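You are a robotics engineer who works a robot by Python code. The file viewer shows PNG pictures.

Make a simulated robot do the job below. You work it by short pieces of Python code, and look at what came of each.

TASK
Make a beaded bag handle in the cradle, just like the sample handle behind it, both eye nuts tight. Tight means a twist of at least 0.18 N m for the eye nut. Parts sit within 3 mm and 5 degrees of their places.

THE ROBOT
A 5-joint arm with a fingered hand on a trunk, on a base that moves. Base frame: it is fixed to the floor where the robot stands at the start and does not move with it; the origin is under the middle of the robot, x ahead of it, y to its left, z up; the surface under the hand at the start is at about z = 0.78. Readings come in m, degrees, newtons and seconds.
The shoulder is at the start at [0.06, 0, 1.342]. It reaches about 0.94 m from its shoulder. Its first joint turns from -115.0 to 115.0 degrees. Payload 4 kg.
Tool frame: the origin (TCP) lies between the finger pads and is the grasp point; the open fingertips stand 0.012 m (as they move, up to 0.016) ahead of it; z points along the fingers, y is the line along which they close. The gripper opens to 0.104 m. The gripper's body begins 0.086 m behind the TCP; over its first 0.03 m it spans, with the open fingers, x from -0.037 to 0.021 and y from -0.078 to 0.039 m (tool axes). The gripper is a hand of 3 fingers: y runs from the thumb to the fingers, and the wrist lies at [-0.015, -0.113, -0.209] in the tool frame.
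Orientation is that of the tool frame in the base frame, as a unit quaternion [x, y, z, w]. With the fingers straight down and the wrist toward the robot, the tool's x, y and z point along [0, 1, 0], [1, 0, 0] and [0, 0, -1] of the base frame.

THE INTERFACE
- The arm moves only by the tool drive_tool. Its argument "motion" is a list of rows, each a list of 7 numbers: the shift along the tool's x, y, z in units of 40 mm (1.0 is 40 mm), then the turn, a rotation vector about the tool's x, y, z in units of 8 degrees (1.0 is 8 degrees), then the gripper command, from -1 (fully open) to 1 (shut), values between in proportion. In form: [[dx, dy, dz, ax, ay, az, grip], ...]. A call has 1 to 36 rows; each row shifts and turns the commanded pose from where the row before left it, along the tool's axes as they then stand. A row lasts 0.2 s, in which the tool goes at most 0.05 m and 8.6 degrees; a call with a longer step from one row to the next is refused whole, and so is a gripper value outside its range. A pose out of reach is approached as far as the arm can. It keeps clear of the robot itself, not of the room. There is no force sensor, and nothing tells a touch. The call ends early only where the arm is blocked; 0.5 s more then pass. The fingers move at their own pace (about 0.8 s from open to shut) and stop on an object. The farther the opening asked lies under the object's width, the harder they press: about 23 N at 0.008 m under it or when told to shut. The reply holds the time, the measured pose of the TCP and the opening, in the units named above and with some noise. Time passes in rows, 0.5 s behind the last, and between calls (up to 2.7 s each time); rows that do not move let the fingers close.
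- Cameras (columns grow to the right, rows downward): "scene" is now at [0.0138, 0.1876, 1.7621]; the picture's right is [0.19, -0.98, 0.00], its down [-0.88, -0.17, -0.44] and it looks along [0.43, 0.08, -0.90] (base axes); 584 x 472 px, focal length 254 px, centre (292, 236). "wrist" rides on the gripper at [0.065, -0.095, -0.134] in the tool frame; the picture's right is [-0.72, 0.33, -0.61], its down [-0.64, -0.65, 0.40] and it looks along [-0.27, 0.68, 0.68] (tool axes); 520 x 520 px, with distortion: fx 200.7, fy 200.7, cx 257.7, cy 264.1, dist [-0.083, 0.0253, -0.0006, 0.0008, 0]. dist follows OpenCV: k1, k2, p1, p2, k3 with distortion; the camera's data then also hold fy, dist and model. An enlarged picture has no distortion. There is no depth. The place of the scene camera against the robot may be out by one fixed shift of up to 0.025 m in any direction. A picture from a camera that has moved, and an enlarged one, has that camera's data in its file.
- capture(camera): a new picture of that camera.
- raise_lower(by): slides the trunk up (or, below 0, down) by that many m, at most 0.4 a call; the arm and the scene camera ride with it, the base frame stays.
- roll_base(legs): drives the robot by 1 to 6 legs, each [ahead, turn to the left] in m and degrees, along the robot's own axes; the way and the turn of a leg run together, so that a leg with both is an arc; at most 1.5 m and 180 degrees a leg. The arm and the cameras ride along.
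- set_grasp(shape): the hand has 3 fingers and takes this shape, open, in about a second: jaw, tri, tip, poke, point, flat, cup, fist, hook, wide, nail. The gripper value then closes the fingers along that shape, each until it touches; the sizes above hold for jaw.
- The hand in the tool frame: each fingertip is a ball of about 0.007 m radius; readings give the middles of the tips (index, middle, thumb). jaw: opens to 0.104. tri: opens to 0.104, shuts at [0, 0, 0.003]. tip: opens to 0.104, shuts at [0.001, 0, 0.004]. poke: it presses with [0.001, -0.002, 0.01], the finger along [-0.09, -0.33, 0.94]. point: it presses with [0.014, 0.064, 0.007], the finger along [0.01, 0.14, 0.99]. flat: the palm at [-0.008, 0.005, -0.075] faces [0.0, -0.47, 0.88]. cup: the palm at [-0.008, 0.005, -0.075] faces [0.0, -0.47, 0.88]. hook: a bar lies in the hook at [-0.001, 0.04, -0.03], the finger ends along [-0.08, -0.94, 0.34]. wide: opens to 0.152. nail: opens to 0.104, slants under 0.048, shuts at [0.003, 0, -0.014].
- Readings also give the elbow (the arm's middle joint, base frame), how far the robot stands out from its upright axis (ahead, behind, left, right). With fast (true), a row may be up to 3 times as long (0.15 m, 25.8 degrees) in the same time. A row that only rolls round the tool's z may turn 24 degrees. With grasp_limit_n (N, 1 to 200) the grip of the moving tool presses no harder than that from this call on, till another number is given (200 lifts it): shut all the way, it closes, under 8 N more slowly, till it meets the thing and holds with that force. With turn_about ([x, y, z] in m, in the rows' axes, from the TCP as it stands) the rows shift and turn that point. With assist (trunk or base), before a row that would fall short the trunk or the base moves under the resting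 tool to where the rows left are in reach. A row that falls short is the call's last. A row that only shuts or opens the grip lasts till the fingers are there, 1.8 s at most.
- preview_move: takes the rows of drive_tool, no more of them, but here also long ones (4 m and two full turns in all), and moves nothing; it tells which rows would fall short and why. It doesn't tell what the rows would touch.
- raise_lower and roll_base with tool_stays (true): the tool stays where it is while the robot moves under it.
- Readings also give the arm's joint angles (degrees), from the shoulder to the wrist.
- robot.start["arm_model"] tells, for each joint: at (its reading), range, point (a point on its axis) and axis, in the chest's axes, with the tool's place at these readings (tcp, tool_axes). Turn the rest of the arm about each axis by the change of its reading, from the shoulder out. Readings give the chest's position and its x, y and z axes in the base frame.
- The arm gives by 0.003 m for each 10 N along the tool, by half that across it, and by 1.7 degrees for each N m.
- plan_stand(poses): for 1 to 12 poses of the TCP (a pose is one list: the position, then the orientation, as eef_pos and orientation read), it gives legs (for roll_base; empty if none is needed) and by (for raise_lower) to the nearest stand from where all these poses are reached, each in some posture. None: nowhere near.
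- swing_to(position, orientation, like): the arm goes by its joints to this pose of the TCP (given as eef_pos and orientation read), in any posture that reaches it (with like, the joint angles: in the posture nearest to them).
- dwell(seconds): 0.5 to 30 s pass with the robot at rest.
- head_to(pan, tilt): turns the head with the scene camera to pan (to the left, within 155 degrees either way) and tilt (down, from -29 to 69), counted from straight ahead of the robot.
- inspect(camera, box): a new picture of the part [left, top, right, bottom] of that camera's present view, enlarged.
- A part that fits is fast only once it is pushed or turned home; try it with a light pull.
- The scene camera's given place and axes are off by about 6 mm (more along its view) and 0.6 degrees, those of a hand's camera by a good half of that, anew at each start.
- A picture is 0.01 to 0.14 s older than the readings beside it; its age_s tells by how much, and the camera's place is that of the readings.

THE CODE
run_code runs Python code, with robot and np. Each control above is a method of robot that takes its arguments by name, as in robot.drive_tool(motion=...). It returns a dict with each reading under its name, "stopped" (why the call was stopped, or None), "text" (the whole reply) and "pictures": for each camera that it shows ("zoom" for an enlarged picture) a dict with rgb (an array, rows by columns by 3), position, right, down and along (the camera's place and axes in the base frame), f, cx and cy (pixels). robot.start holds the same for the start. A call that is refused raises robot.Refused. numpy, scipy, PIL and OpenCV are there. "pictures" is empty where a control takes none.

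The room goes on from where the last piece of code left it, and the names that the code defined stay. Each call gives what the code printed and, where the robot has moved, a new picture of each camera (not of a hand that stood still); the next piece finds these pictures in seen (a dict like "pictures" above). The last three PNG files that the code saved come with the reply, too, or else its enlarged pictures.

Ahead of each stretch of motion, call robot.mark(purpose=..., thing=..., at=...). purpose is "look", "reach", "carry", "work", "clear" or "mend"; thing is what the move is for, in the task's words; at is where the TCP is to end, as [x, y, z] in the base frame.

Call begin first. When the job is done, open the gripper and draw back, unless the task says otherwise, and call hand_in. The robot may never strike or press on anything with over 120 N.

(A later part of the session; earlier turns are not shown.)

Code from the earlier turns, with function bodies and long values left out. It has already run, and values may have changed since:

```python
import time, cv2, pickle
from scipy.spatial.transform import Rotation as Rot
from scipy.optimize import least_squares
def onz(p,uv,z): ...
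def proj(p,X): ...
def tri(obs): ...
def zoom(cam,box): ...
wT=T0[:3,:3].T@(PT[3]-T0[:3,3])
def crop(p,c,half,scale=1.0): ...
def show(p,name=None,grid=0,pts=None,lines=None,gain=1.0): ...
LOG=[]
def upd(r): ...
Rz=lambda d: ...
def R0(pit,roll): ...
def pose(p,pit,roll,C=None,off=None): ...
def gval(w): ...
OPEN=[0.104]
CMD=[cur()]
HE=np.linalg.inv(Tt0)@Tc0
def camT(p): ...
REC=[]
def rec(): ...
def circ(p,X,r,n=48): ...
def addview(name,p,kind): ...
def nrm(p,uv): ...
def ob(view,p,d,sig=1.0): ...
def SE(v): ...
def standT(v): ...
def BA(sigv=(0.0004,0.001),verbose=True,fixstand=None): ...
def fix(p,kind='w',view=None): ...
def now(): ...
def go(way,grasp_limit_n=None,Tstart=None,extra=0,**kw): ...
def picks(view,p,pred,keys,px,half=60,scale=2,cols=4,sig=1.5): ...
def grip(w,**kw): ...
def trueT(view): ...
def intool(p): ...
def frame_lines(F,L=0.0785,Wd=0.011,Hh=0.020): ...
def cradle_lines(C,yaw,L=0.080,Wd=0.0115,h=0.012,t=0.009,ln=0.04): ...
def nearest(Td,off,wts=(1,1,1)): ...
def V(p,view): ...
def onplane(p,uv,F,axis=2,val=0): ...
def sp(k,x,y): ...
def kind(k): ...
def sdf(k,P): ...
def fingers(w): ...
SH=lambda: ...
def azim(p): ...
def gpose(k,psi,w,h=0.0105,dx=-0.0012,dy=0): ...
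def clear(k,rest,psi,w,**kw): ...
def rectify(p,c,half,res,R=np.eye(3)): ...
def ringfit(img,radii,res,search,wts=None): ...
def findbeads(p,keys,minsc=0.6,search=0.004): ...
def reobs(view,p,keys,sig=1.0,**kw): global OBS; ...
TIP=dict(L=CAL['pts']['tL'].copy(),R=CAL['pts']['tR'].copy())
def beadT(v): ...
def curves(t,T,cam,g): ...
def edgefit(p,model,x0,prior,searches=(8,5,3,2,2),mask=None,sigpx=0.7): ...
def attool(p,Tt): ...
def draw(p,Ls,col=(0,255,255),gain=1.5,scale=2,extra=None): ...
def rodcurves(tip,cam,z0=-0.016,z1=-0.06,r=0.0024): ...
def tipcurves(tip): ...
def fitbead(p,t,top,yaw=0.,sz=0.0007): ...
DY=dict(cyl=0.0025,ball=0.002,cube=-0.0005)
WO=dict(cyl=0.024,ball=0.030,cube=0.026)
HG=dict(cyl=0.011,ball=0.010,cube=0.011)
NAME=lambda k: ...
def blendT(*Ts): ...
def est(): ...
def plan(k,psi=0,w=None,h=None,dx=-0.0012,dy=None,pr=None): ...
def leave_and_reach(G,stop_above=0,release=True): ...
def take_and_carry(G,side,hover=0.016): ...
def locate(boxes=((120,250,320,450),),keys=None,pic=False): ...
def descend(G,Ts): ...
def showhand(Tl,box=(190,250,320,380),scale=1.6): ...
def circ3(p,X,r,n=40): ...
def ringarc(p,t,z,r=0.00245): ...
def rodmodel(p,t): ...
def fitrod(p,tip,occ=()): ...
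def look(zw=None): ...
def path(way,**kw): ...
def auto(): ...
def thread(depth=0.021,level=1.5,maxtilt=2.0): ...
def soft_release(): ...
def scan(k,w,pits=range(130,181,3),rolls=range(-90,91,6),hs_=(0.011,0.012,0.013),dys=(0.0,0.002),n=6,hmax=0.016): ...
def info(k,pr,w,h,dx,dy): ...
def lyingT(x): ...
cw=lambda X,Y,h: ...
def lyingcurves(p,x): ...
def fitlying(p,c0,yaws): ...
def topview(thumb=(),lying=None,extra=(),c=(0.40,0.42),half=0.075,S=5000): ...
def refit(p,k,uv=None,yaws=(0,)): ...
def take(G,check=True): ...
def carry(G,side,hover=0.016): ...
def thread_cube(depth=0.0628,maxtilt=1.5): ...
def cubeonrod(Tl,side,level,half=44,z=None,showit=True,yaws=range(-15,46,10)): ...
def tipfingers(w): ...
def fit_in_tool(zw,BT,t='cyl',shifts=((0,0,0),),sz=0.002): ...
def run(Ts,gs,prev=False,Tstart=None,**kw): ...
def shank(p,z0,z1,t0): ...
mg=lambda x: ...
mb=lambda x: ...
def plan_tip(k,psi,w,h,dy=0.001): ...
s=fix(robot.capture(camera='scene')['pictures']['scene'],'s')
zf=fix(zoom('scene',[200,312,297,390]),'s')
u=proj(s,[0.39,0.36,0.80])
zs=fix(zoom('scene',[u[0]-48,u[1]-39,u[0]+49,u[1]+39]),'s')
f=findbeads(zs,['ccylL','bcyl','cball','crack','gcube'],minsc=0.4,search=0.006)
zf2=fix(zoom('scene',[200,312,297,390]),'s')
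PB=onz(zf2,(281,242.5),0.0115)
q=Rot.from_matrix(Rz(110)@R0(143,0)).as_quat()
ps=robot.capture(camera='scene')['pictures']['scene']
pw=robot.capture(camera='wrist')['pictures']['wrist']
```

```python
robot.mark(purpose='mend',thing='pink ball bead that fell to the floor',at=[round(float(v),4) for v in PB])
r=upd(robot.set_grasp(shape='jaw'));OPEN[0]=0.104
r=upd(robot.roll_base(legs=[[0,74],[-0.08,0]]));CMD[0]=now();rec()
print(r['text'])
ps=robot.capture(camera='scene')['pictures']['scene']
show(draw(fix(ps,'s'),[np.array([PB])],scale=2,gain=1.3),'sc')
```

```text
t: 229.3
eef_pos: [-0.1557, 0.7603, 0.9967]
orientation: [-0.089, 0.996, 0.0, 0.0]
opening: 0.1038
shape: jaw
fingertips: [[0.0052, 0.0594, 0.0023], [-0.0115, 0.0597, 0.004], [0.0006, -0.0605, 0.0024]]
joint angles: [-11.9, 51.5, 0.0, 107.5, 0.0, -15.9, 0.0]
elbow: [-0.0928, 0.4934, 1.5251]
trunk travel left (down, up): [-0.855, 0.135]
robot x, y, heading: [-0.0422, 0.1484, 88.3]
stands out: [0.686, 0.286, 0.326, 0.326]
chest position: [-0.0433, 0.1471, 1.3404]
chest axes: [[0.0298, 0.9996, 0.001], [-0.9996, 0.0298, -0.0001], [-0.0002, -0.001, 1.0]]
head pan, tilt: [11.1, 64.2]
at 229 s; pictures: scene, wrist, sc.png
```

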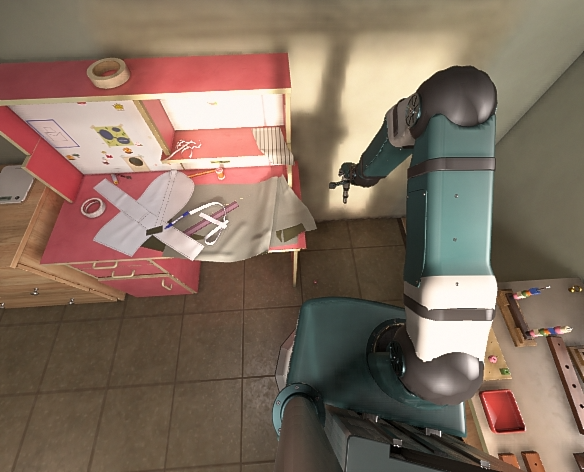

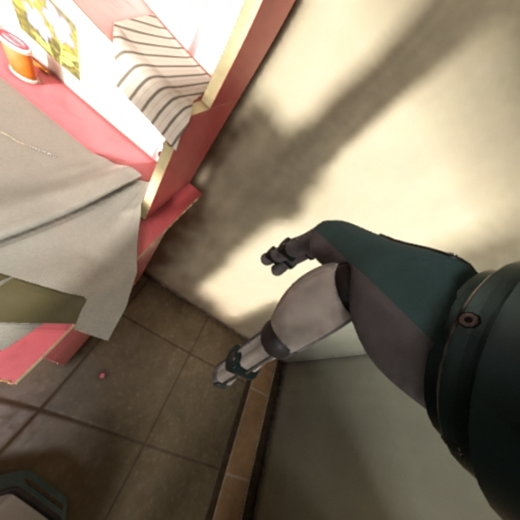

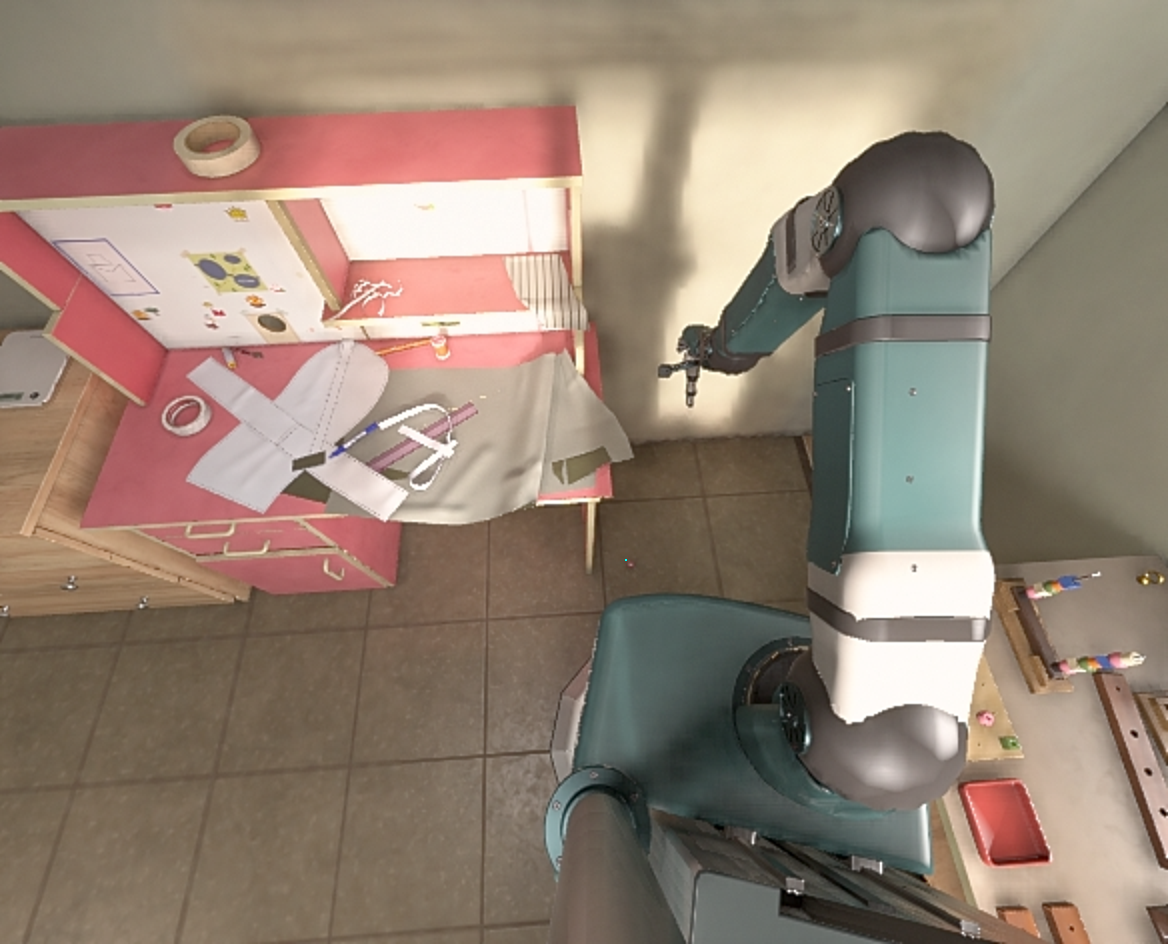

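```python
s_=fix(seen['scene'],'s');w_=fix(seen['wrist'],'w')
for nm,a,b in[('cloth corner',(633/2,457/2),(108,340)),('desk corner',(611/2,496/2),(12,383)),('ball',(630/2,564/2),(102,376)),('desk back',(597/2,325/2),(198,190)),('leg foot',(590/2,572/2),(50,362))]:
    X,e=tri([(s_,a),(w_,b)]);print(nm,X.round(3),np.round(e,4))
zs=fix(zoom('scene',[270,200,367,300]),'s');zw=fix(zoom('wrist',[60,333,146,419]),'w')
show(zs,'zs',grid=50,gain=1.4);show(zw,'zw',grid=50,gain=1.6)
print(now().round(3))
```

```text
cloth corner [-0.217  0.701  0.742] [0.0074 0.0074]
desk corner [-0.252  0.607  0.723] [0.0074 0.0074]
ball [-0.157  0.684 -0.037] [0.0064 0.0064]
desk back [-0.339  0.974  0.842] [0.0002 0.0002]
leg foot [-0.308  0.611  0.067] [0.0248 0.0248]
[[-0.984 -0.176 -0.001 -0.155]
 [-0.176  0.984  0.001  0.761]
 [ 0.001  0.001 -1.     0.997]
 [ 0.     0.     0.     1.   ]]
at 229 s; pictures: zs.png, zw.png
```

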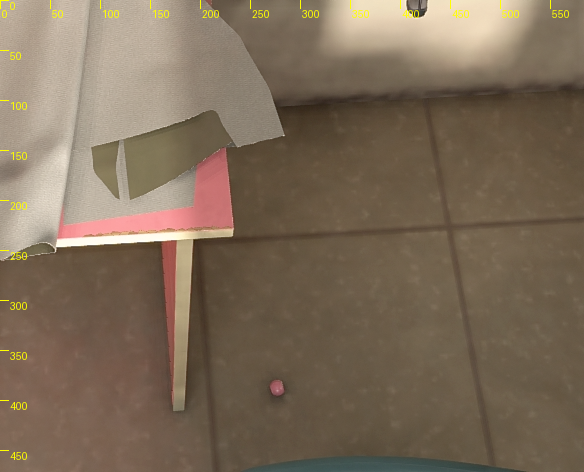

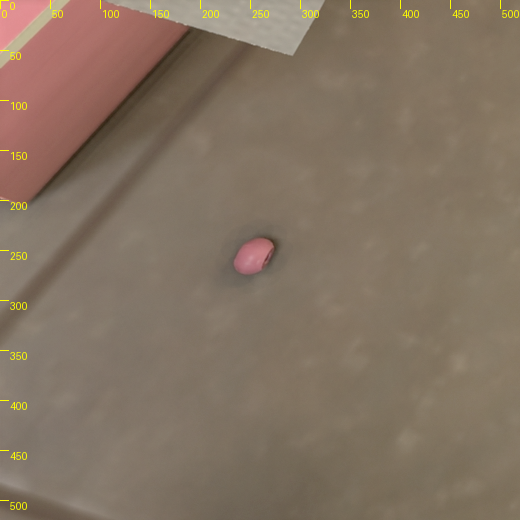

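```python
PB=onz(zw,(254,256),0.0115);print(PB,onz(zs,(277,387),0.0115))
robot.mark(purpose='mend',thing='pink ball bead that fell to the floor',at=[round(float(v),4) for v in PB])
r=go([(-0.105,0.672,0.78,143,0,0.036)],v=0.04,acc=0.014)
r=upd(robot.raise_lower(by=-0.4));print(r['stopped'],r['eef_pos'])
r=upd(robot.raise_lower(by=-0.26));CMD[0]=now();rec();print(r['text'])
```

```text
[-0.1665  0.6865  0.0115] [-0.1505  0.6705  0.0115]
t 231.5 pos [-0.1055  0.6711  0.7791] err mm [-0.5 -0.9 -0.9] deg [-0.06  0.    0.11] open 0.0364
   cam-cmd mm [ 2.1  0.2 -0.1] deg [-0.08 -0.05  0.16] 9 rows
None [-0.1053, 0.6713, 0.3814]
t: 241.9
eef_pos: [-0.1047, 0.6725, 0.121]
orientation: [-0.053, 0.999, -0.001, 0.0]
opening: 0.0347
shape: jaw
fingertips: [[0.0059, 0.0251, 0.0035], [-0.0111, 0.0251, 0.0039], [-0.0002, -0.0265, 0.0022]]
joint angles: [-7.8, 84.5, 0.0, 99.5, 0.0, -41.0, 0.0]
elbow: [-0.0792, 0.5471, 0.6827]
trunk travel left (down, up): [-0.201, 0.789]
robot x, y, heading: [-0.0422, 0.1485, 88.3]
stands out: [0.584, 0.286, 0.326, 0.326]
chest position: [-0.0432, 0.1473, 0.6906]
chest axes: [[0.0298, 0.9996, 0.0], [-0.9996, 0.0298, -0.0001], [-0.0001, 0.0, 1.0]]
head pan, tilt: [11.1, 64.2]
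at 242 s; pictures: scene, wrist
```

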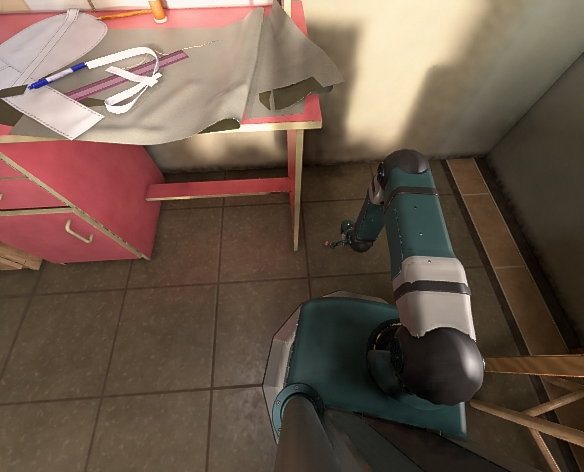

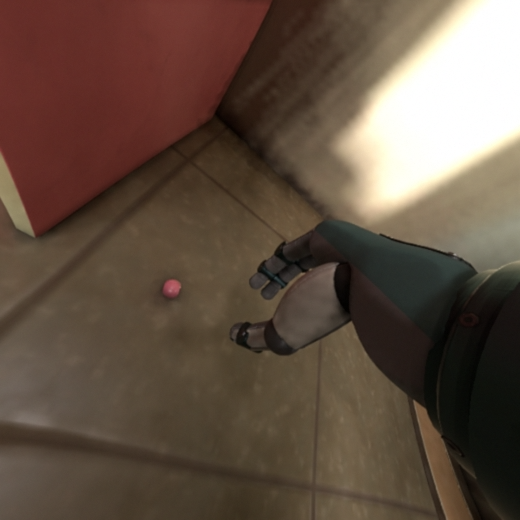

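```python
zw1=zoom('wrist',[129,245,215,331]);T1=est();p1=attool(zw1,T1)
zs1=fix(zoom('scene',[280,205,377,283]),'s')
show(draw(crop(p1,(256,260),100),[],scale=4,gain=1.5),'a');show(zs1,'b',grid=50,gain=1.5)
print(T1.round(4))
```

```text
[[-0.9943 -0.1071 -0.0004 -0.1049]
 [-0.1071  0.9943  0.0012  0.6725]
 [ 0.0003  0.0012 -1.      0.1218]
 [ 0.      0.      0.      1.    ]]
at 242 s; pictures: a.png, b.png
```

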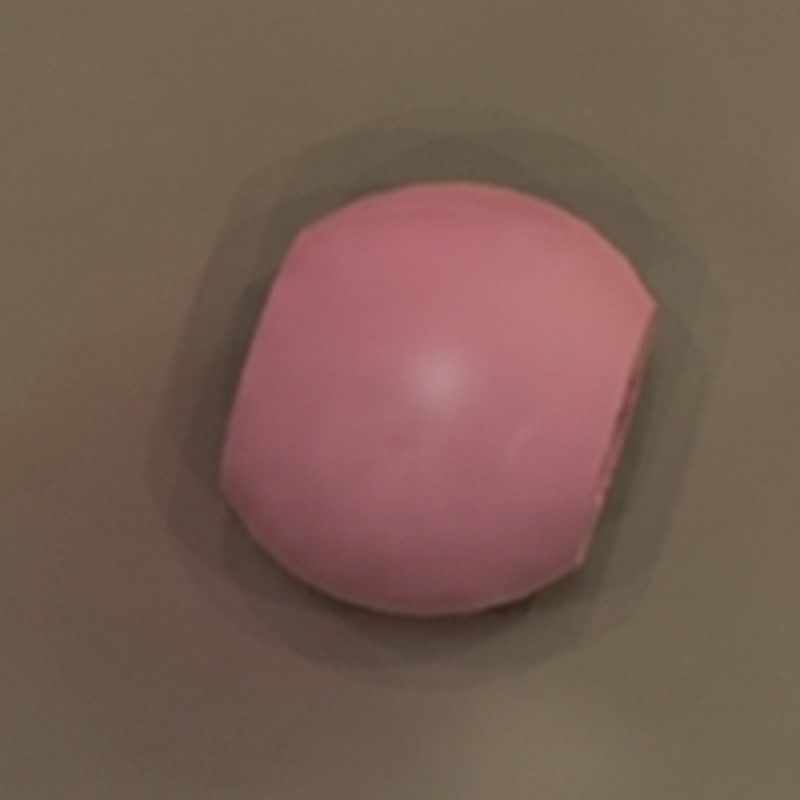

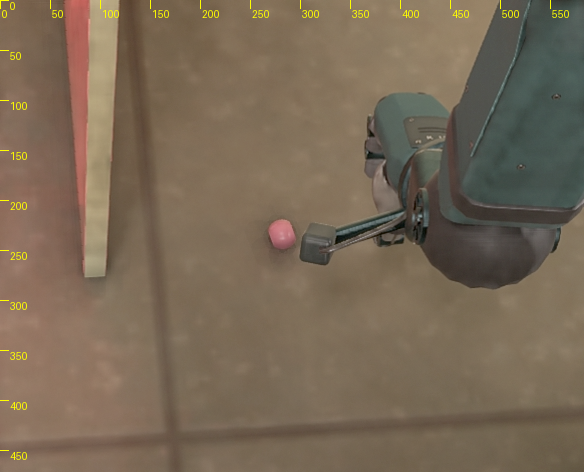

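```python
RB_=0.01147
def ballsil(c,ax,cam,rims=True):
    """outline of a ball bead with middle c and bore direction ax"""
    ax=ax/np.linalg.norm(ax);d=cam-c;D=np.linalg.norm(d);d=d/D;e1=np.cross(d,ax);e1/=np.linalg.norm(e1);e2=np.cross(d,e1);C=[]
    for a0 in(0,np.pi):
        a=a0+np.linspace(-0.75,0.75,30);C.append(c+d*RB_**2/D+RB_*np.sqrt(1-(RB_/D)**2)*(np.outer(np.cos(a),e1)+np.outer(np.sin(a),e2)))
    u=np.cross(ax,e1);u*=np.sign(u@d)
    if rims:
        for s in(1,-1):
            a=np.linspace(-1.4,1.4,24);C.append(c+s*ax*0.009+0.00713*(np.outer(np.sin(a),e1)+np.outer(np.cos(a),u)))
    return C
hv=lambda h,e=0:np.array([np.cos(h)*np.cos(e),np.sin(h)*np.cos(e),np.sin(e)])
c0=onz(p1,(156+437/4,160+398/4),0.0115);print(c0)
model=lambda x:ballsil(x[:3],hv(x[3],x[4]),p1['position'])
best=None
for h in(10,17,24,31):
    x,q_=edgefit(p1,model,np.r_[c0,np.radians(h),0],lambda x:np.r_[(x[2]-0.0115)/0.003,x[4]/0.1],searches=(6,4,3,2));print(x[:3],np.degrees(x[3:]),q_)
    if best is None or q_>best[1]: best=(x,q_)
x=best[0];show(draw(crop(p1,(256,260),100),model(x),scale=4,gain=1.5),'a')
print(azim(x[:3]))
```

```text
[-0.1646  0.6847  0.0115]
[-0.1644  0.6852  0.011 ] [17.7821  5.3181] 0.7407407407407407
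[-0.1644  0.6851  0.0112] [22.549   6.3762] 0.7407407407407407
[-0.1644  0.6851  0.0112] [23.4349  7.8649] 0.7222222222222222
[-0.1644  0.6852  0.0111] [24.9968  2.2837] 0.7407407407407407
102.68538796086237
at 242 s; pictures: a.png
```

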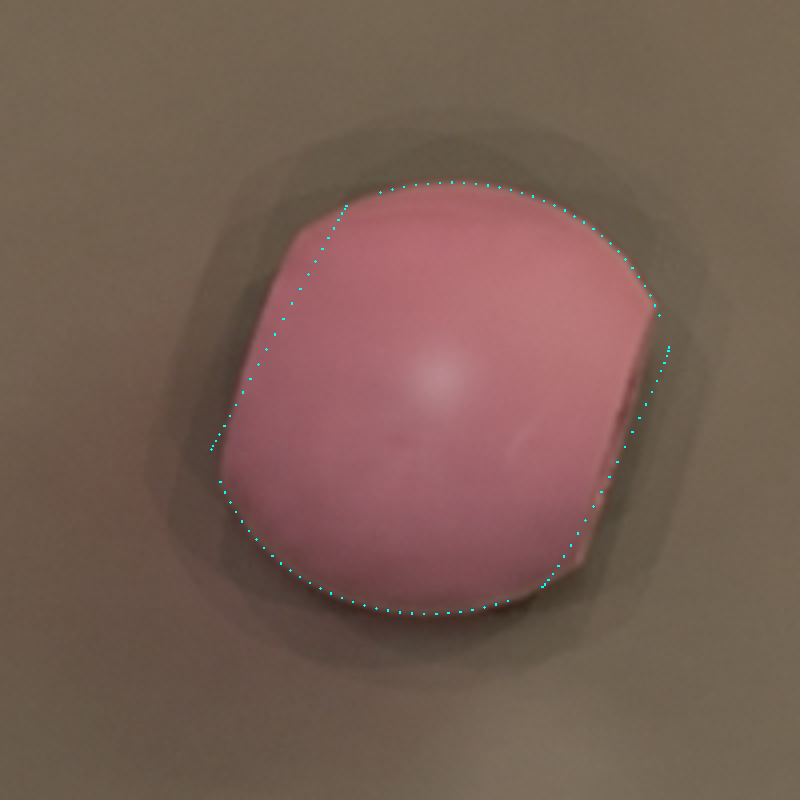

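```python
cc=[onz(p1,(156+u/4,160+v/4),0.0115) for u,v in[(301,232),(222,480),(657,305),(581,566)]]
a_=(cc[2]+cc[3]-cc[0]-cc[1])/2;print(np.degrees(np.arctan2(a_[1],a_[0])),np.linalg.norm(a_))
best=None
for h in(15,20,25,30,35,40,45):
    x,q_=edgefit(p1,model,np.r_[-0.1644,0.6852,0.0112,np.radians(h),0],lambda x:np.r_[(x[2]-0.0115)/0.003,x[4]/0.1],searches=(6,4,3,2));print(h,x[:3],np.degrees(x[3:]),q_)
    if best is None or q_>best[1]: best=(x,q_)
x=best[0];show(draw(crop(p1,(256,260),100),model(x),scale=4,gain=1.5),'a')
```

```text
31.89160289821392 0.018697090506740066
15 [-0.1644  0.6852  0.0111] [21.8294  4.6258] 0.75
20 [-0.1644  0.6852  0.0111] [23.1188  4.5908] 0.7314814814814815
25 [-0.1644  0.6852  0.0111] [23.0262  5.8166] 0.7314814814814815
30 [-0.1644  0.6852  0.0111] [23.9201  3.5275] 0.7314814814814815
35 [-0.1644  0.6852  0.0111] [37.8438  4.5706] 0.8240740740740741
40 [-0.1644  0.6851  0.0112] [37.8779  4.6449] 0.8425925925925926
45 [-0.1644  0.6851  0.0113] [38.1967  4.894 ] 0.8703703703703703
at 242 s; pictures: a.png
```

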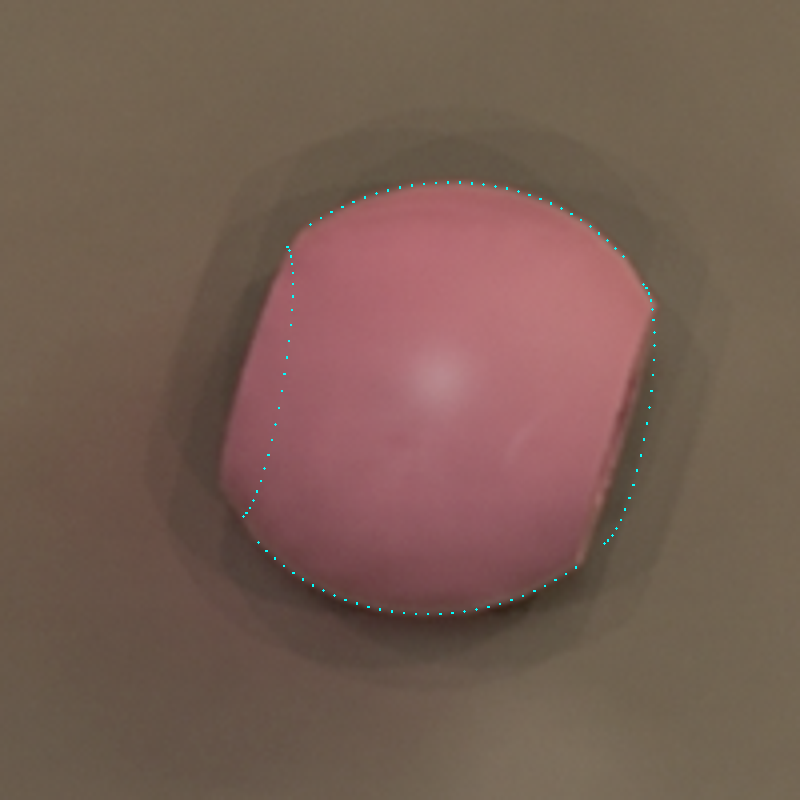

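```python
def ballpts(c,ax):
    ax=ax/np.linalg.norm(ax);e1=np.cross(ax,[0.3,0.2,0.93]);e1/=np.linalg.norm(e1);e2=np.cross(ax,e1)
    h=np.linspace(-0.009,0.009,25);a=np.linspace(0,2*np.pi,72,endpoint=False);r=np.sqrt(RB_**2-h*h)
    return (c+h[:,None,None]*ax+r[:,None,None]*(np.cos(a)[None,:,None]*e1+np.sin(a)[None,:,None]*e2)).reshape(-1,3)
def pinkmask(p,th=0.2):
    a=cv2.GaussianBlur(p['rgb'].astype(np.float32),(0,0),0.6);return (a[...,0]-a[...,1])/(a[...,0]+5)>th
def support(P,n=72): a=np.linspace(0,2*np.pi,n,endpoint=False);return (P@np.array([np.cos(a),np.sin(a)])).max(0)
m=pinkmask(p1,0.26);ys,xs=np.nonzero(m[190:330,190:330]);Pm=np.c_[xs+190.5,ys+190.5];S_=support(Pm)+0.4
for h in(20,30,40):
    s=least_squares(lambda x:np.r_[support(proj(p1,ballpts(x[:3],hv(x[3],x[4]))))-S_,(x[2]-0.0115)/0.003],np.r_[-0.1644,0.6852,0.0112,np.radians(h),0],x_scale=[.001]*3+[.05]*2)
    print(s.x[:3],np.degrees(s.x[3:]),np.std(s.fun))
x=s.x;show(draw(crop(p1,(256,260),100),ballsil(x[:3],hv(x[3],x[4]),p1['position']),scale=4,gain=1.5),'a')
```

```text
[-0.1646  0.6637  0.0514] [-11.4348 -10.3594] 4.808303676879161
[-0.1647  0.664   0.0506] [25.1654 -2.3922] 5.3891999130061095
[-0.1647  0.6641  0.0505] [25.0687 -2.4467] 5.38922884139172
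at 242 s; pictures: a.png
```

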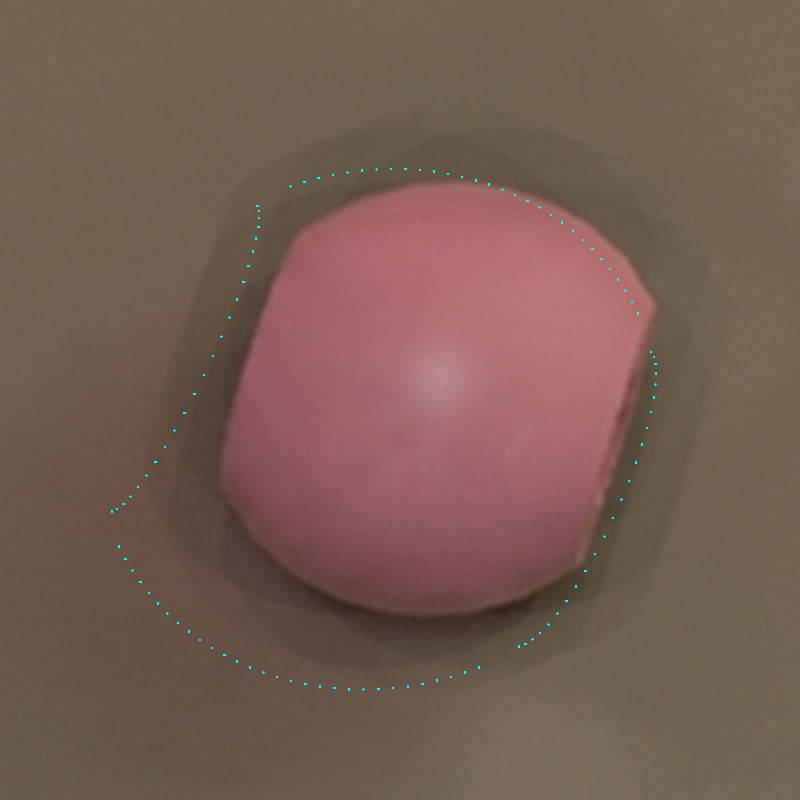

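```python
def pinkmask(p,th=0.33):
    a=cv2.GaussianBlur(p['rgb'].astype(np.float32),(0,0),0.6);m=((a[...,0]+a[...,2]-2*a[...,1])/(a[...,1]+5)>th).astype(np.uint8)
    n,lab,st,_=cv2.connectedComponentsWithStats(m);return lab==1+np.argmax(st[1:,4])
m=pinkmask(crop(p1,(260,260),70),0.42);ys,xs=np.nonzero(m);Pm=np.c_[xs+190.5,ys+190.5];S_=support(Pm)+0.4
for h in(20,30,40):
    s=least_squares(lambda x:np.r_[support(proj(p1,ballpts(x[:3],hv(x[3],x[4]))))-S_,(x[2]-0.0115)/0.0003],np.r_[-0.1644,0.6852,0.0112,np.radians(h),0],x_scale=[.001]*3+[.05]*2)
    print(s.x[:3],np.degrees(s.x[3:]),np.std(s.fun))
x=s.x;show(draw(crop(p1,(256,260),100),ballsil(x[:3],hv(x[3],x[4]),p1['position']),scale=4,gain=1.5),'a')
```

```text
[-0.1645  0.6843  0.0123] [29.6367  4.991 ] 1.0152109904385693
[-0.1645  0.6843  0.0123] [29.6367  4.9909] 1.0152116324003546
[-0.1645  0.6843  0.0123] [29.6368  4.991 ] 1.0152115506430202
at 242 s; pictures: a.png
```

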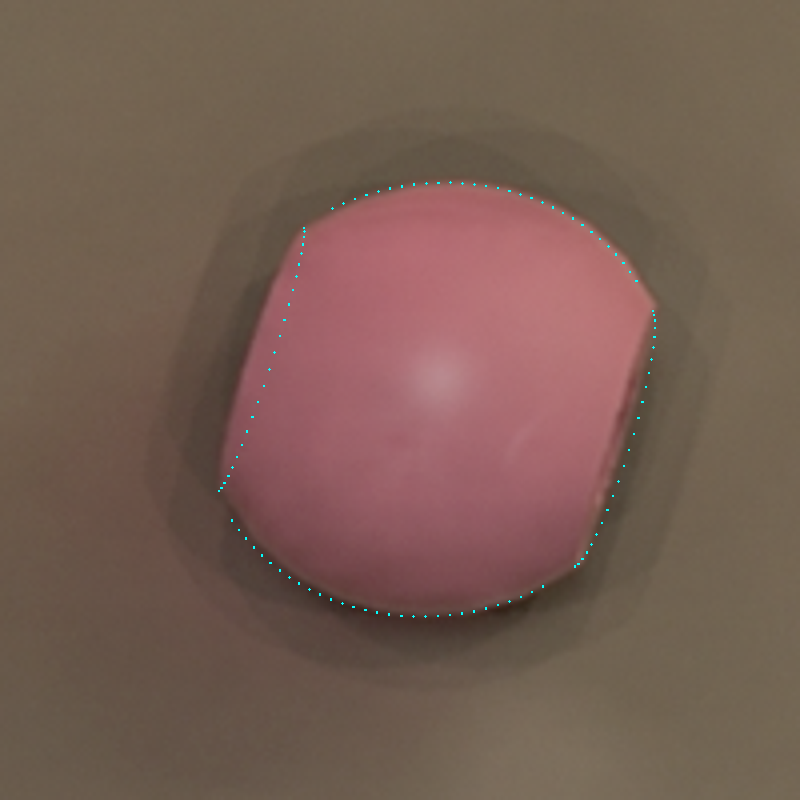

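```python
for h,e in[(25,20),(25,30),(20,15)]:
    s=least_squares(lambda x:np.r_[support(proj(p1,ballpts(x[:3],hv(x[3],x[4]))))-S_,(x[2]-0.0115)/0.0003],np.r_[-0.1644,0.6852,0.0112,np.radians(h),np.radians(e)],x_scale=[.001]*3+[.05]*2)
    print(s.x[:3],np.degrees(s.x[3:]),np.std(s.fun))
x=s.x
def ballcurves(c,ax,cam):
    ax=ax/np.linalg.norm(ax);C=ballsil(c,ax,cam);sg=np.sign(ax@(cam-c));e1=np.cross(ax,[0.3,0.2,0.93]);e1/=np.linalg.norm(e1);e2=np.cross(ax,e1);a=np.linspace(0,2*np.pi,40)
    return C+[c+sg*ax*0.009+r*(np.outer(np.cos(a),e1)+np.outer(np.sin(a),e2)) for r in(0.00713,0.00387)]
show(draw(crop(p1,(256,260),100),ballcurves(x[:3],hv(x[3],x[4]),p1['position']),scale=4,gain=1.5),'a')
cb=onz(zw,(254,256),0.0115);show(draw(crop(zw,(254,256),30,4),ballcurves(cb,hv(x[3],x[4]),np.array(zw['position'])),scale=3,gain=1.5),'b')
cb=onz(zs1,(282,234),0.0115);show(draw(crop(zs1,(282,234),30,4),ballcurves(cb,hv(x[3],x[4]),np.array(zs1['position'])),scale=3,gain=1.5),'c')
```

```text
[-0.1644  0.6844  0.0123] [24.1891 17.3361] 0.8519646137161936
[-0.1644  0.6844  0.0123] [24.1888 17.336 ] 0.8519666119676287
[-0.1644  0.6844  0.0123] [24.1892 17.3361] 0.8519642796076468
at 242 s; pictures: a.png, b.png, c.png
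```

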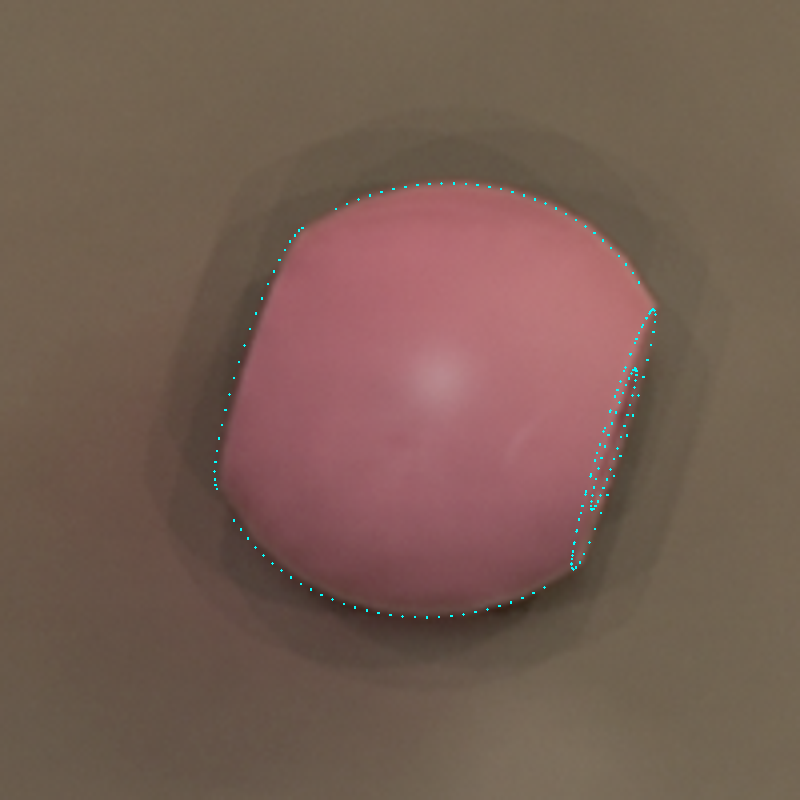

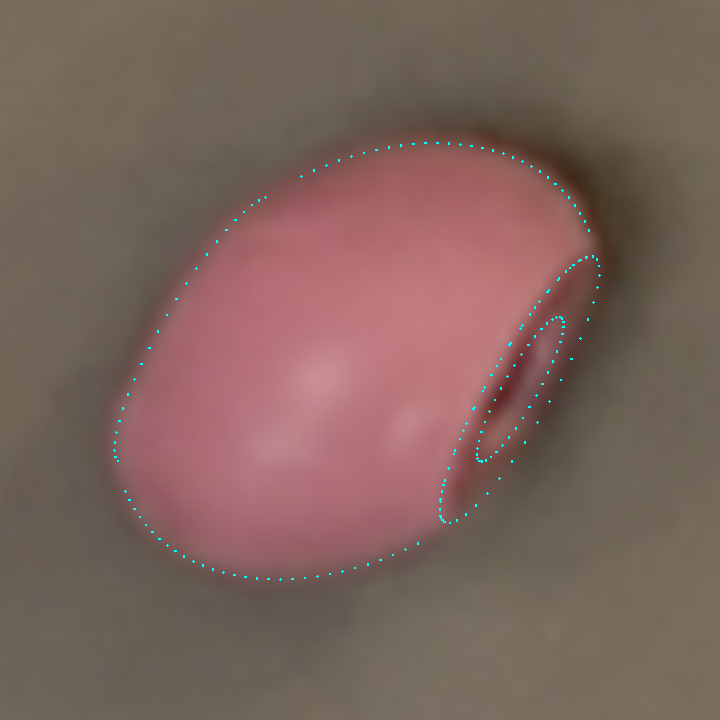

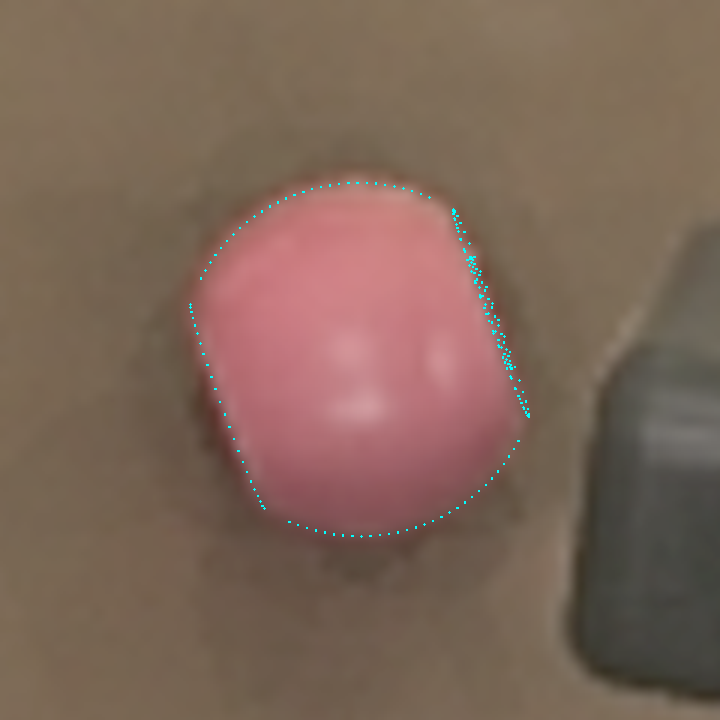

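```python
last=None
for l in LOG:
    f=l.get('fingertips');o=l.get('opening')
    if f is not None and o is not None and 0.004<o<0.0235 and l.get('shape')=='jaw':
        if last is None or l['t']-last>6: print(l['t'],o,(np.array(f)*1e3).round(1).tolist(),l['eef_pos'])
        last=l['t']
```

```text
6.8 0.019 [[4.5, 15.4, 4.0], [-10.9, 16.1, 4.0], [0.0, -17.1, 2.2]] [0.5476, 0.1562, 0.7943]
18.1 0.0188 [[5.5, 15.4, 3.2], [-11.4, 14.4, 3.1], [0.5, -18.6, 2.2]] [0.4161, 0.4514, 0.889]
28.8 0.008 [[5.5, 14.2, 3.8], [-10.7, 10.5, 3.2], [0.6, -10.8, 2.9]] [0.4342, 0.3656, 0.7984]
50.4 0.0099 [[6.1, 14.2, 4.7], [-10.7, 8.2, 4.1], [0.0, -15.8, 3.3]] [0.3804, 0.3775, 0.8012]
72.6 0.0173 [[5.5, 16.3, 3.1], [-11.0, 12.5, 3.6], [1.3, -13.9, 2.4]] [0.3774, 0.5093, 0.8017]
84.7 0.0152 [[5.2, 16.7, 3.6], [-11.3, 13.0, 3.7], [0.2, -15.1, 2.6]] [0.34, 0.4987, 0.7996]
106.7 0.0232 [[6.2, 18.8, 4.6], [-10.5, 18.8, 4.1], [-0.5, -19.7, 2.8]] [0.4317, 0.403, 0.8009]
121.4 0.0096 [[6.2, 10.9, 4.0], [-10.7, 9.4, 4.0], [-0.8, -15.1, 2.4]] [0.4142, 0.4337, 0.7997]
145.4 0.0162 [[6.2, 15.2, 4.0], [-10.9, 11.0, 4.1], [-1.3, -20.2, 3.1]] [0.4048, 0.4769, 0.8001]
157.2 0.0101 [[6.2, 10.3, 3.1], [-11.3, 10.3, 3.8], [0.2, -12.8, 1.9]] [0.4282, 0.3303, 0.8003]
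168.7 0.0179 [[5.2, 16.8, 4.0], [-10.9, 12.9, 4.0], [0.2, -14.5, 2.4]] [0.36, 0.4105, 0.8008]
at 242 s; pictures: none, as the robot has not moved
```

```python
PB=np.array([-0.1644,0.6850,0.0115]);AXB=hv(np.radians(24.2),np.radians(17.3))
OFFB=np.array([-0.002,0.002,0.0037]);Tg=pose(PB,143,0,off=OFFB)[0];print(Tg[:3,3],Tg[:3,:3].T@AXB)
robot.mark(purpose='mend',thing='pink ball bead that fell to the floor',at=Tg[:3,3].round(4).tolist())
r=go([(*(Tg[:3,3]+[0,0,0.06]),143,0,0.031),(*(Tg[:3,3]+[0,0,0.026]),143,0,0.031)],v=0.03,acc=0.012,vend=0.006,blend=0.02,Tstart=T1)
T2=est();u=proj(attool(seen['wrist'],T2),PB);zw2=zoom('wrist',[u[0]-43,u[1]-43,u[0]+43,u[1]+43]);p2=attool(zw2,T2)
def fitball(p,c,ax,zprior=None,th=0.42,half=95):
    u=proj(p,c);q=crop(p,np.round(u),half);m=pinkmask(q,th);ys,xs=np.nonzero(m);S_=support(np.c_[xs+.5,ys+.5])+0.2
    h,e=np.arctan2(ax[1],ax[0]),np.arcsin(ax[2])
    s=least_squares(lambda x:np.r_[support(proj(q,ballpts(x[:3],hv(x[3],x[4]))))-S_,[] if zprior is None else [(x[2]-c[2])/zprior]],np.r_[c,h,e],x_scale=[.001]*3+[.05]*2,loss='soft_l1')
    x=s.x;print('ball',x[:3],np.degrees(x[3:]).round(1),np.std(s.fun).round(2));return x,q
x,q=fitball(p2,PB,AXB,0.0001);show(draw(q,ballcurves(x[:3],hv(x[3],x[4]),q['position']),scale=4,gain=1.5),'a')
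```

```text
[-0.1659  0.6826  0.0152] [-0.9364  0.1865 -0.2974]
t 243.9 pos [-0.1669  0.6822  0.0388] err mm [-1.  -0.4 -2.4] deg [-0.48  0.17 -0.08] open 0.03
   cam-cmd mm [-0.1 -0.2 -1.5] deg [-0.36  0.31 -0.12] 8 rows
ball [-0.1662  0.6794  0.0185] [18.6 19. ] 12.56
at 244 s; pictures: scene, wrist, a.png
```

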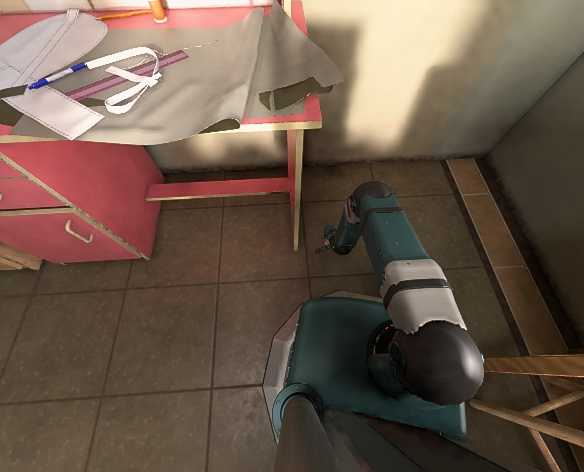

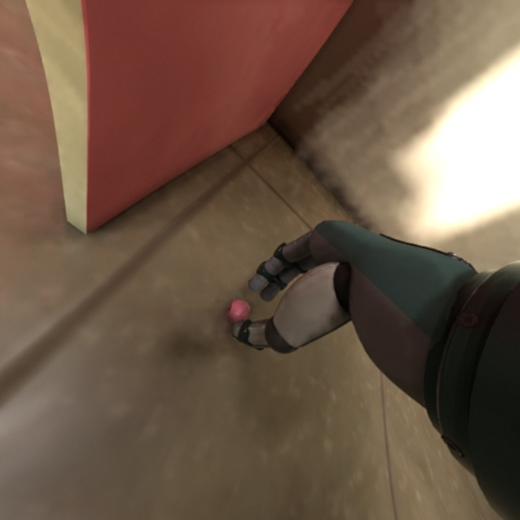

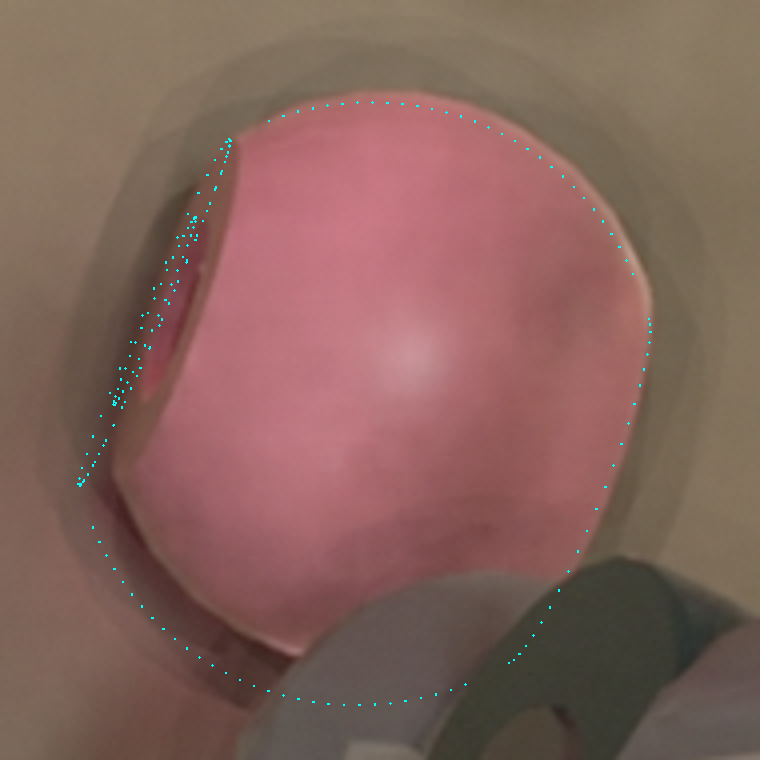

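```python
def ballvis(c,ax,cam):
    """visible edges of a ball bead"""
    ax=ax/np.linalg.norm(ax);C=ballsil(c,ax,cam,rims=False);sg=np.sign(ax@(cam-c));d=(cam-c)/np.linalg.norm(cam-c);e1=np.cross(d,ax);e1/=np.linalg.norm(e1);u=np.cross(ax,e1);u*=np.sign(u@d)
    a=np.linspace(-1.3,1.3,20)
    for s in(1,-1): C.append(c+s*ax*0.009+0.00713*(np.outer(np.sin(a),e1)+np.outer(np.cos(a),u)))
    return C
model=lambda x:ballvis(x[:3],hv(x[3],x[4]),q['position'])
x0=np.r_[PB,np.radians([24.2,17.3])]
msk=lambda P:~((P[:,1]>138)&(P[:,0]>70))
x,q_=edgefit(q,model,x0,lambda x:np.r_[(x[2]-0.0115)/0.001,(x[3:]-x0[3:])/0.1],searches=(6,4,3,2),mask=msk);print(x[:3],np.degrees(x[3:]),q_)
show(draw(q,model(x),extra=model(x0),scale=4,gain=1.5),'a')
R_=REC[-1];print([R_[k][:3,3].round(4) for k in('cam','eef','cmd','fk')])
```

```text
[-0.1645  0.6851  0.0118] [25.3061 16.4677] 0.78
[array([-0.166 ,  0.6824,  0.0397]), array([-0.1669,  0.6822,  0.0388]), array([-0.1659,  0.6826,  0.0412]), array([-0.1661,  0.6805,  0.0382])]
at 244 s; pictures: a.png
```

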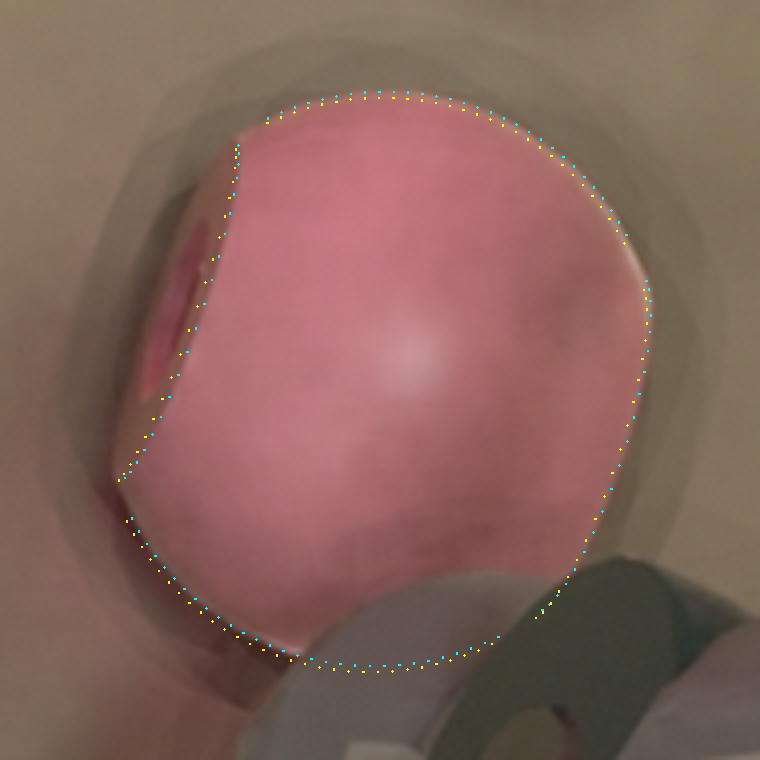

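```python
PB=np.array([-0.1645,0.6852,0.0116]);AXB=hv(np.radians(25),np.radians(16.8))
OFFB=np.array([-0.002,0.002,0.0031]);Tg=pose(PB,143,0,off=OFFB)[0]
r=go([(*Tg[:3,3],143,0,0.031)],v=0.009,acc=0.005,vend=0.004,Tstart=T2)
r=grip(0.0,grasp_limit_n=8);rec()
zw3=zoom('wrist',[205,262,291,348]);show(draw(zw3,[],scale=1.6,gain=1.4),'a')
```

```text
t 245.3 pos [-0.1664  0.6822  0.0143] err mm [-0.4 -0.6 -0.4] deg [-0.12 -0.02  0.03] open 0.03
   cam-cmd mm [-0.1  0.2 -0.9] deg [-0.11  0.06  0.17] 5 rows
t 246.4 open 0.0156 [[0.0064, 0.0155, 0.0038], [-0.0104, 0.0141, 0.0043], [-0.0003, -0.0143, 0.0022]] [-0.1663, 0.6821, 0.0143]
at 246 s; pictures: scene, wrist, a.png
```

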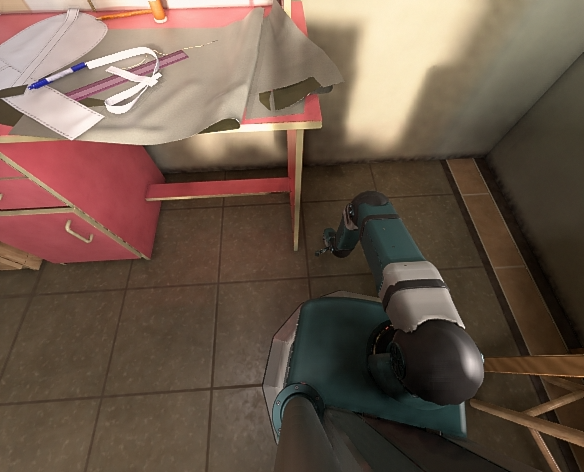

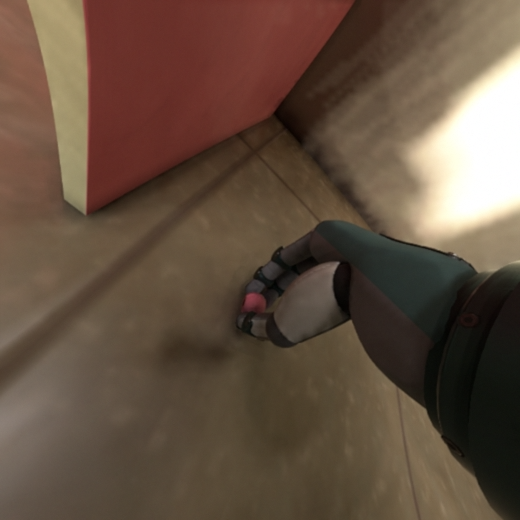

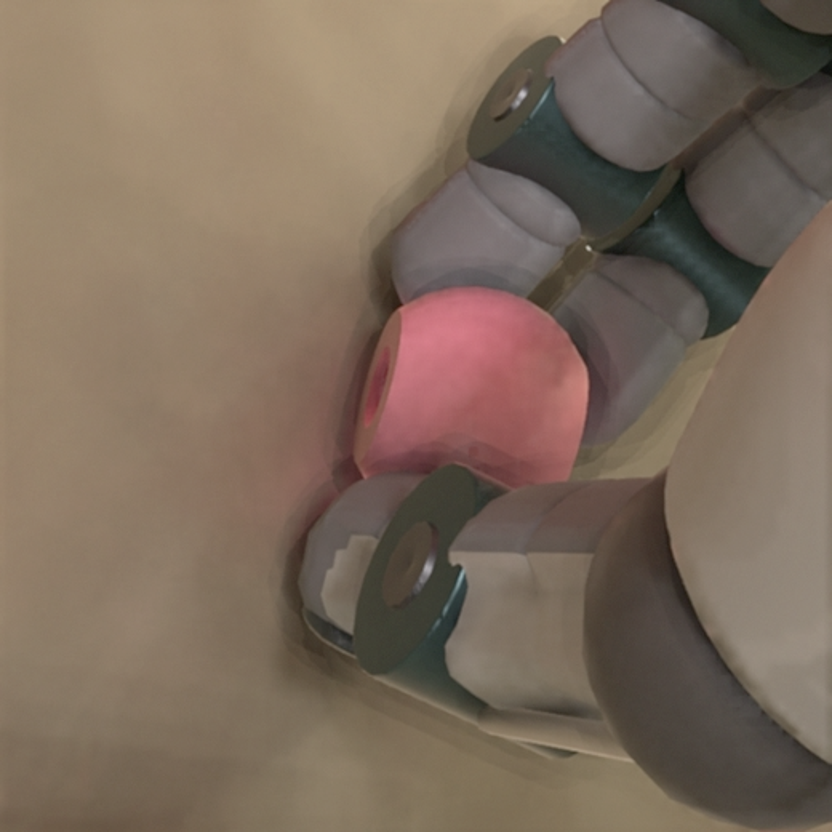

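```python
def ballintool(zw,c,ax,showit=True):
    q=intool(zw);e1=np.cross(ax,[0,1.,0]);e1/=np.linalg.norm(e1);e2=np.cross(ax,e1);A=lambda x:(ax+x[3]*e1+x[4]*e2)/np.linalg.norm(ax+x[3]*e1+x[4]*e2)
    def model(x):
        a_=A(x);C=ballvis(x[:3],a_,q['position']);sg=np.sign(a_@(q['position']-x[:3]));f1=np.cross(a_,[0,1.,0]);f1/=np.linalg.norm(f1);f2=np.cross(a_,f1);t=np.linspace(0,2*np.pi,24)
        return C+[x[:3]+sg*a_*0.009+0.00387*(np.outer(np.cos(t),f1)+np.outer(np.sin(t),f2))]
    best=None
    for dy in(0,-0.001,0.001):
        for d in((0,0),(.1,0),(-.1,0),(0,.1),(0,-.1)):
            x,q_=edgefit(q,model,np.r_[c+[0,dy,0],d],lambda x:np.r_[(x[:3]-c)/0.0012,x[3:]/0.3],searches=(8,5,3,2))
            if best is None or q_>best[1]: best=(x,q_)
    x,q_=best;print('fit',round(q_,2),'middle',(x[:3]*1e3).round(1),'bore',A(x).round(3))
    if showit: show(draw(crop(q,proj(q,x[:3]),110),model(x),scale=3.5,gain=1.4))
    return x[:3],A(x)
cB,aB=ballintool(zw3,OFFB+[0,0,0.0005],Tg[:3,:3].T@AXB)
C2=np.eye(4);C2[:3,:3]=Rz(14.3);C2[:3,3]=[-0.034,0.299,1.3416]
for sg,init in((1,(100,90)),(1,(100,-90)),(-1,(100,90)),(-1,(100,-90))):
    tp=TIP['L']+[0,0,0.009];s=least_squares(lambda v:pose(tp,v[0],v[1],C2,off=cB)[0][:3,:3]@(sg*aB)-[0,0,1],init)
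    T,q,ok=pose(tp,*s.x,C2,off=cB)
    if s.cost<1e-8: print(sg,s.x.round(1),q.round(0),ok,'z',T[:3,2].round(2),'y',T[:3,1].round(2),'cam',(T@HE)[:3,3].round(3),'wrist',(T@np.r_[wT,1])[:3].round(3))
```

```text
fit 0.82 middle [-1.3  1.5  2.8] bore [-0.907  0.234 -0.35 ]
1 [262.  113.7] [ -4. 105.  12. 144. 114.] False z [-0.89  0.28 -0.35] y [-0.37 -0.9   0.23] cam [0.691 0.536 0.943] wrist [0.746 0.559 1.038]
1 [ 98.  -66.4] [-10.  75. 117. -95. -66.] True z [ 0.92 -0.18 -0.35] y [0.28 0.93 0.23] cam [0.346 0.466 0.943] wrist [0.294 0.438 1.038]
-1 [ 82.  113.6] [  -4.   95.   97. -110.  114.] True z [0.54 0.77 0.35] y [ 0.84 -0.49 -0.23] cam [0.362 0.425 1.013] wrist [0.305 0.409 0.918]
-1 [  82.  -246.4] [  -4.   95.   97. -110. -246.] False z [0.54 0.77 0.35] y [ 0.84 -0.49 -0.23] cam [0.362 0.425 1.013] wrist [0.305 0.409 0.918]
at 246 s; pictures: v118.png
```

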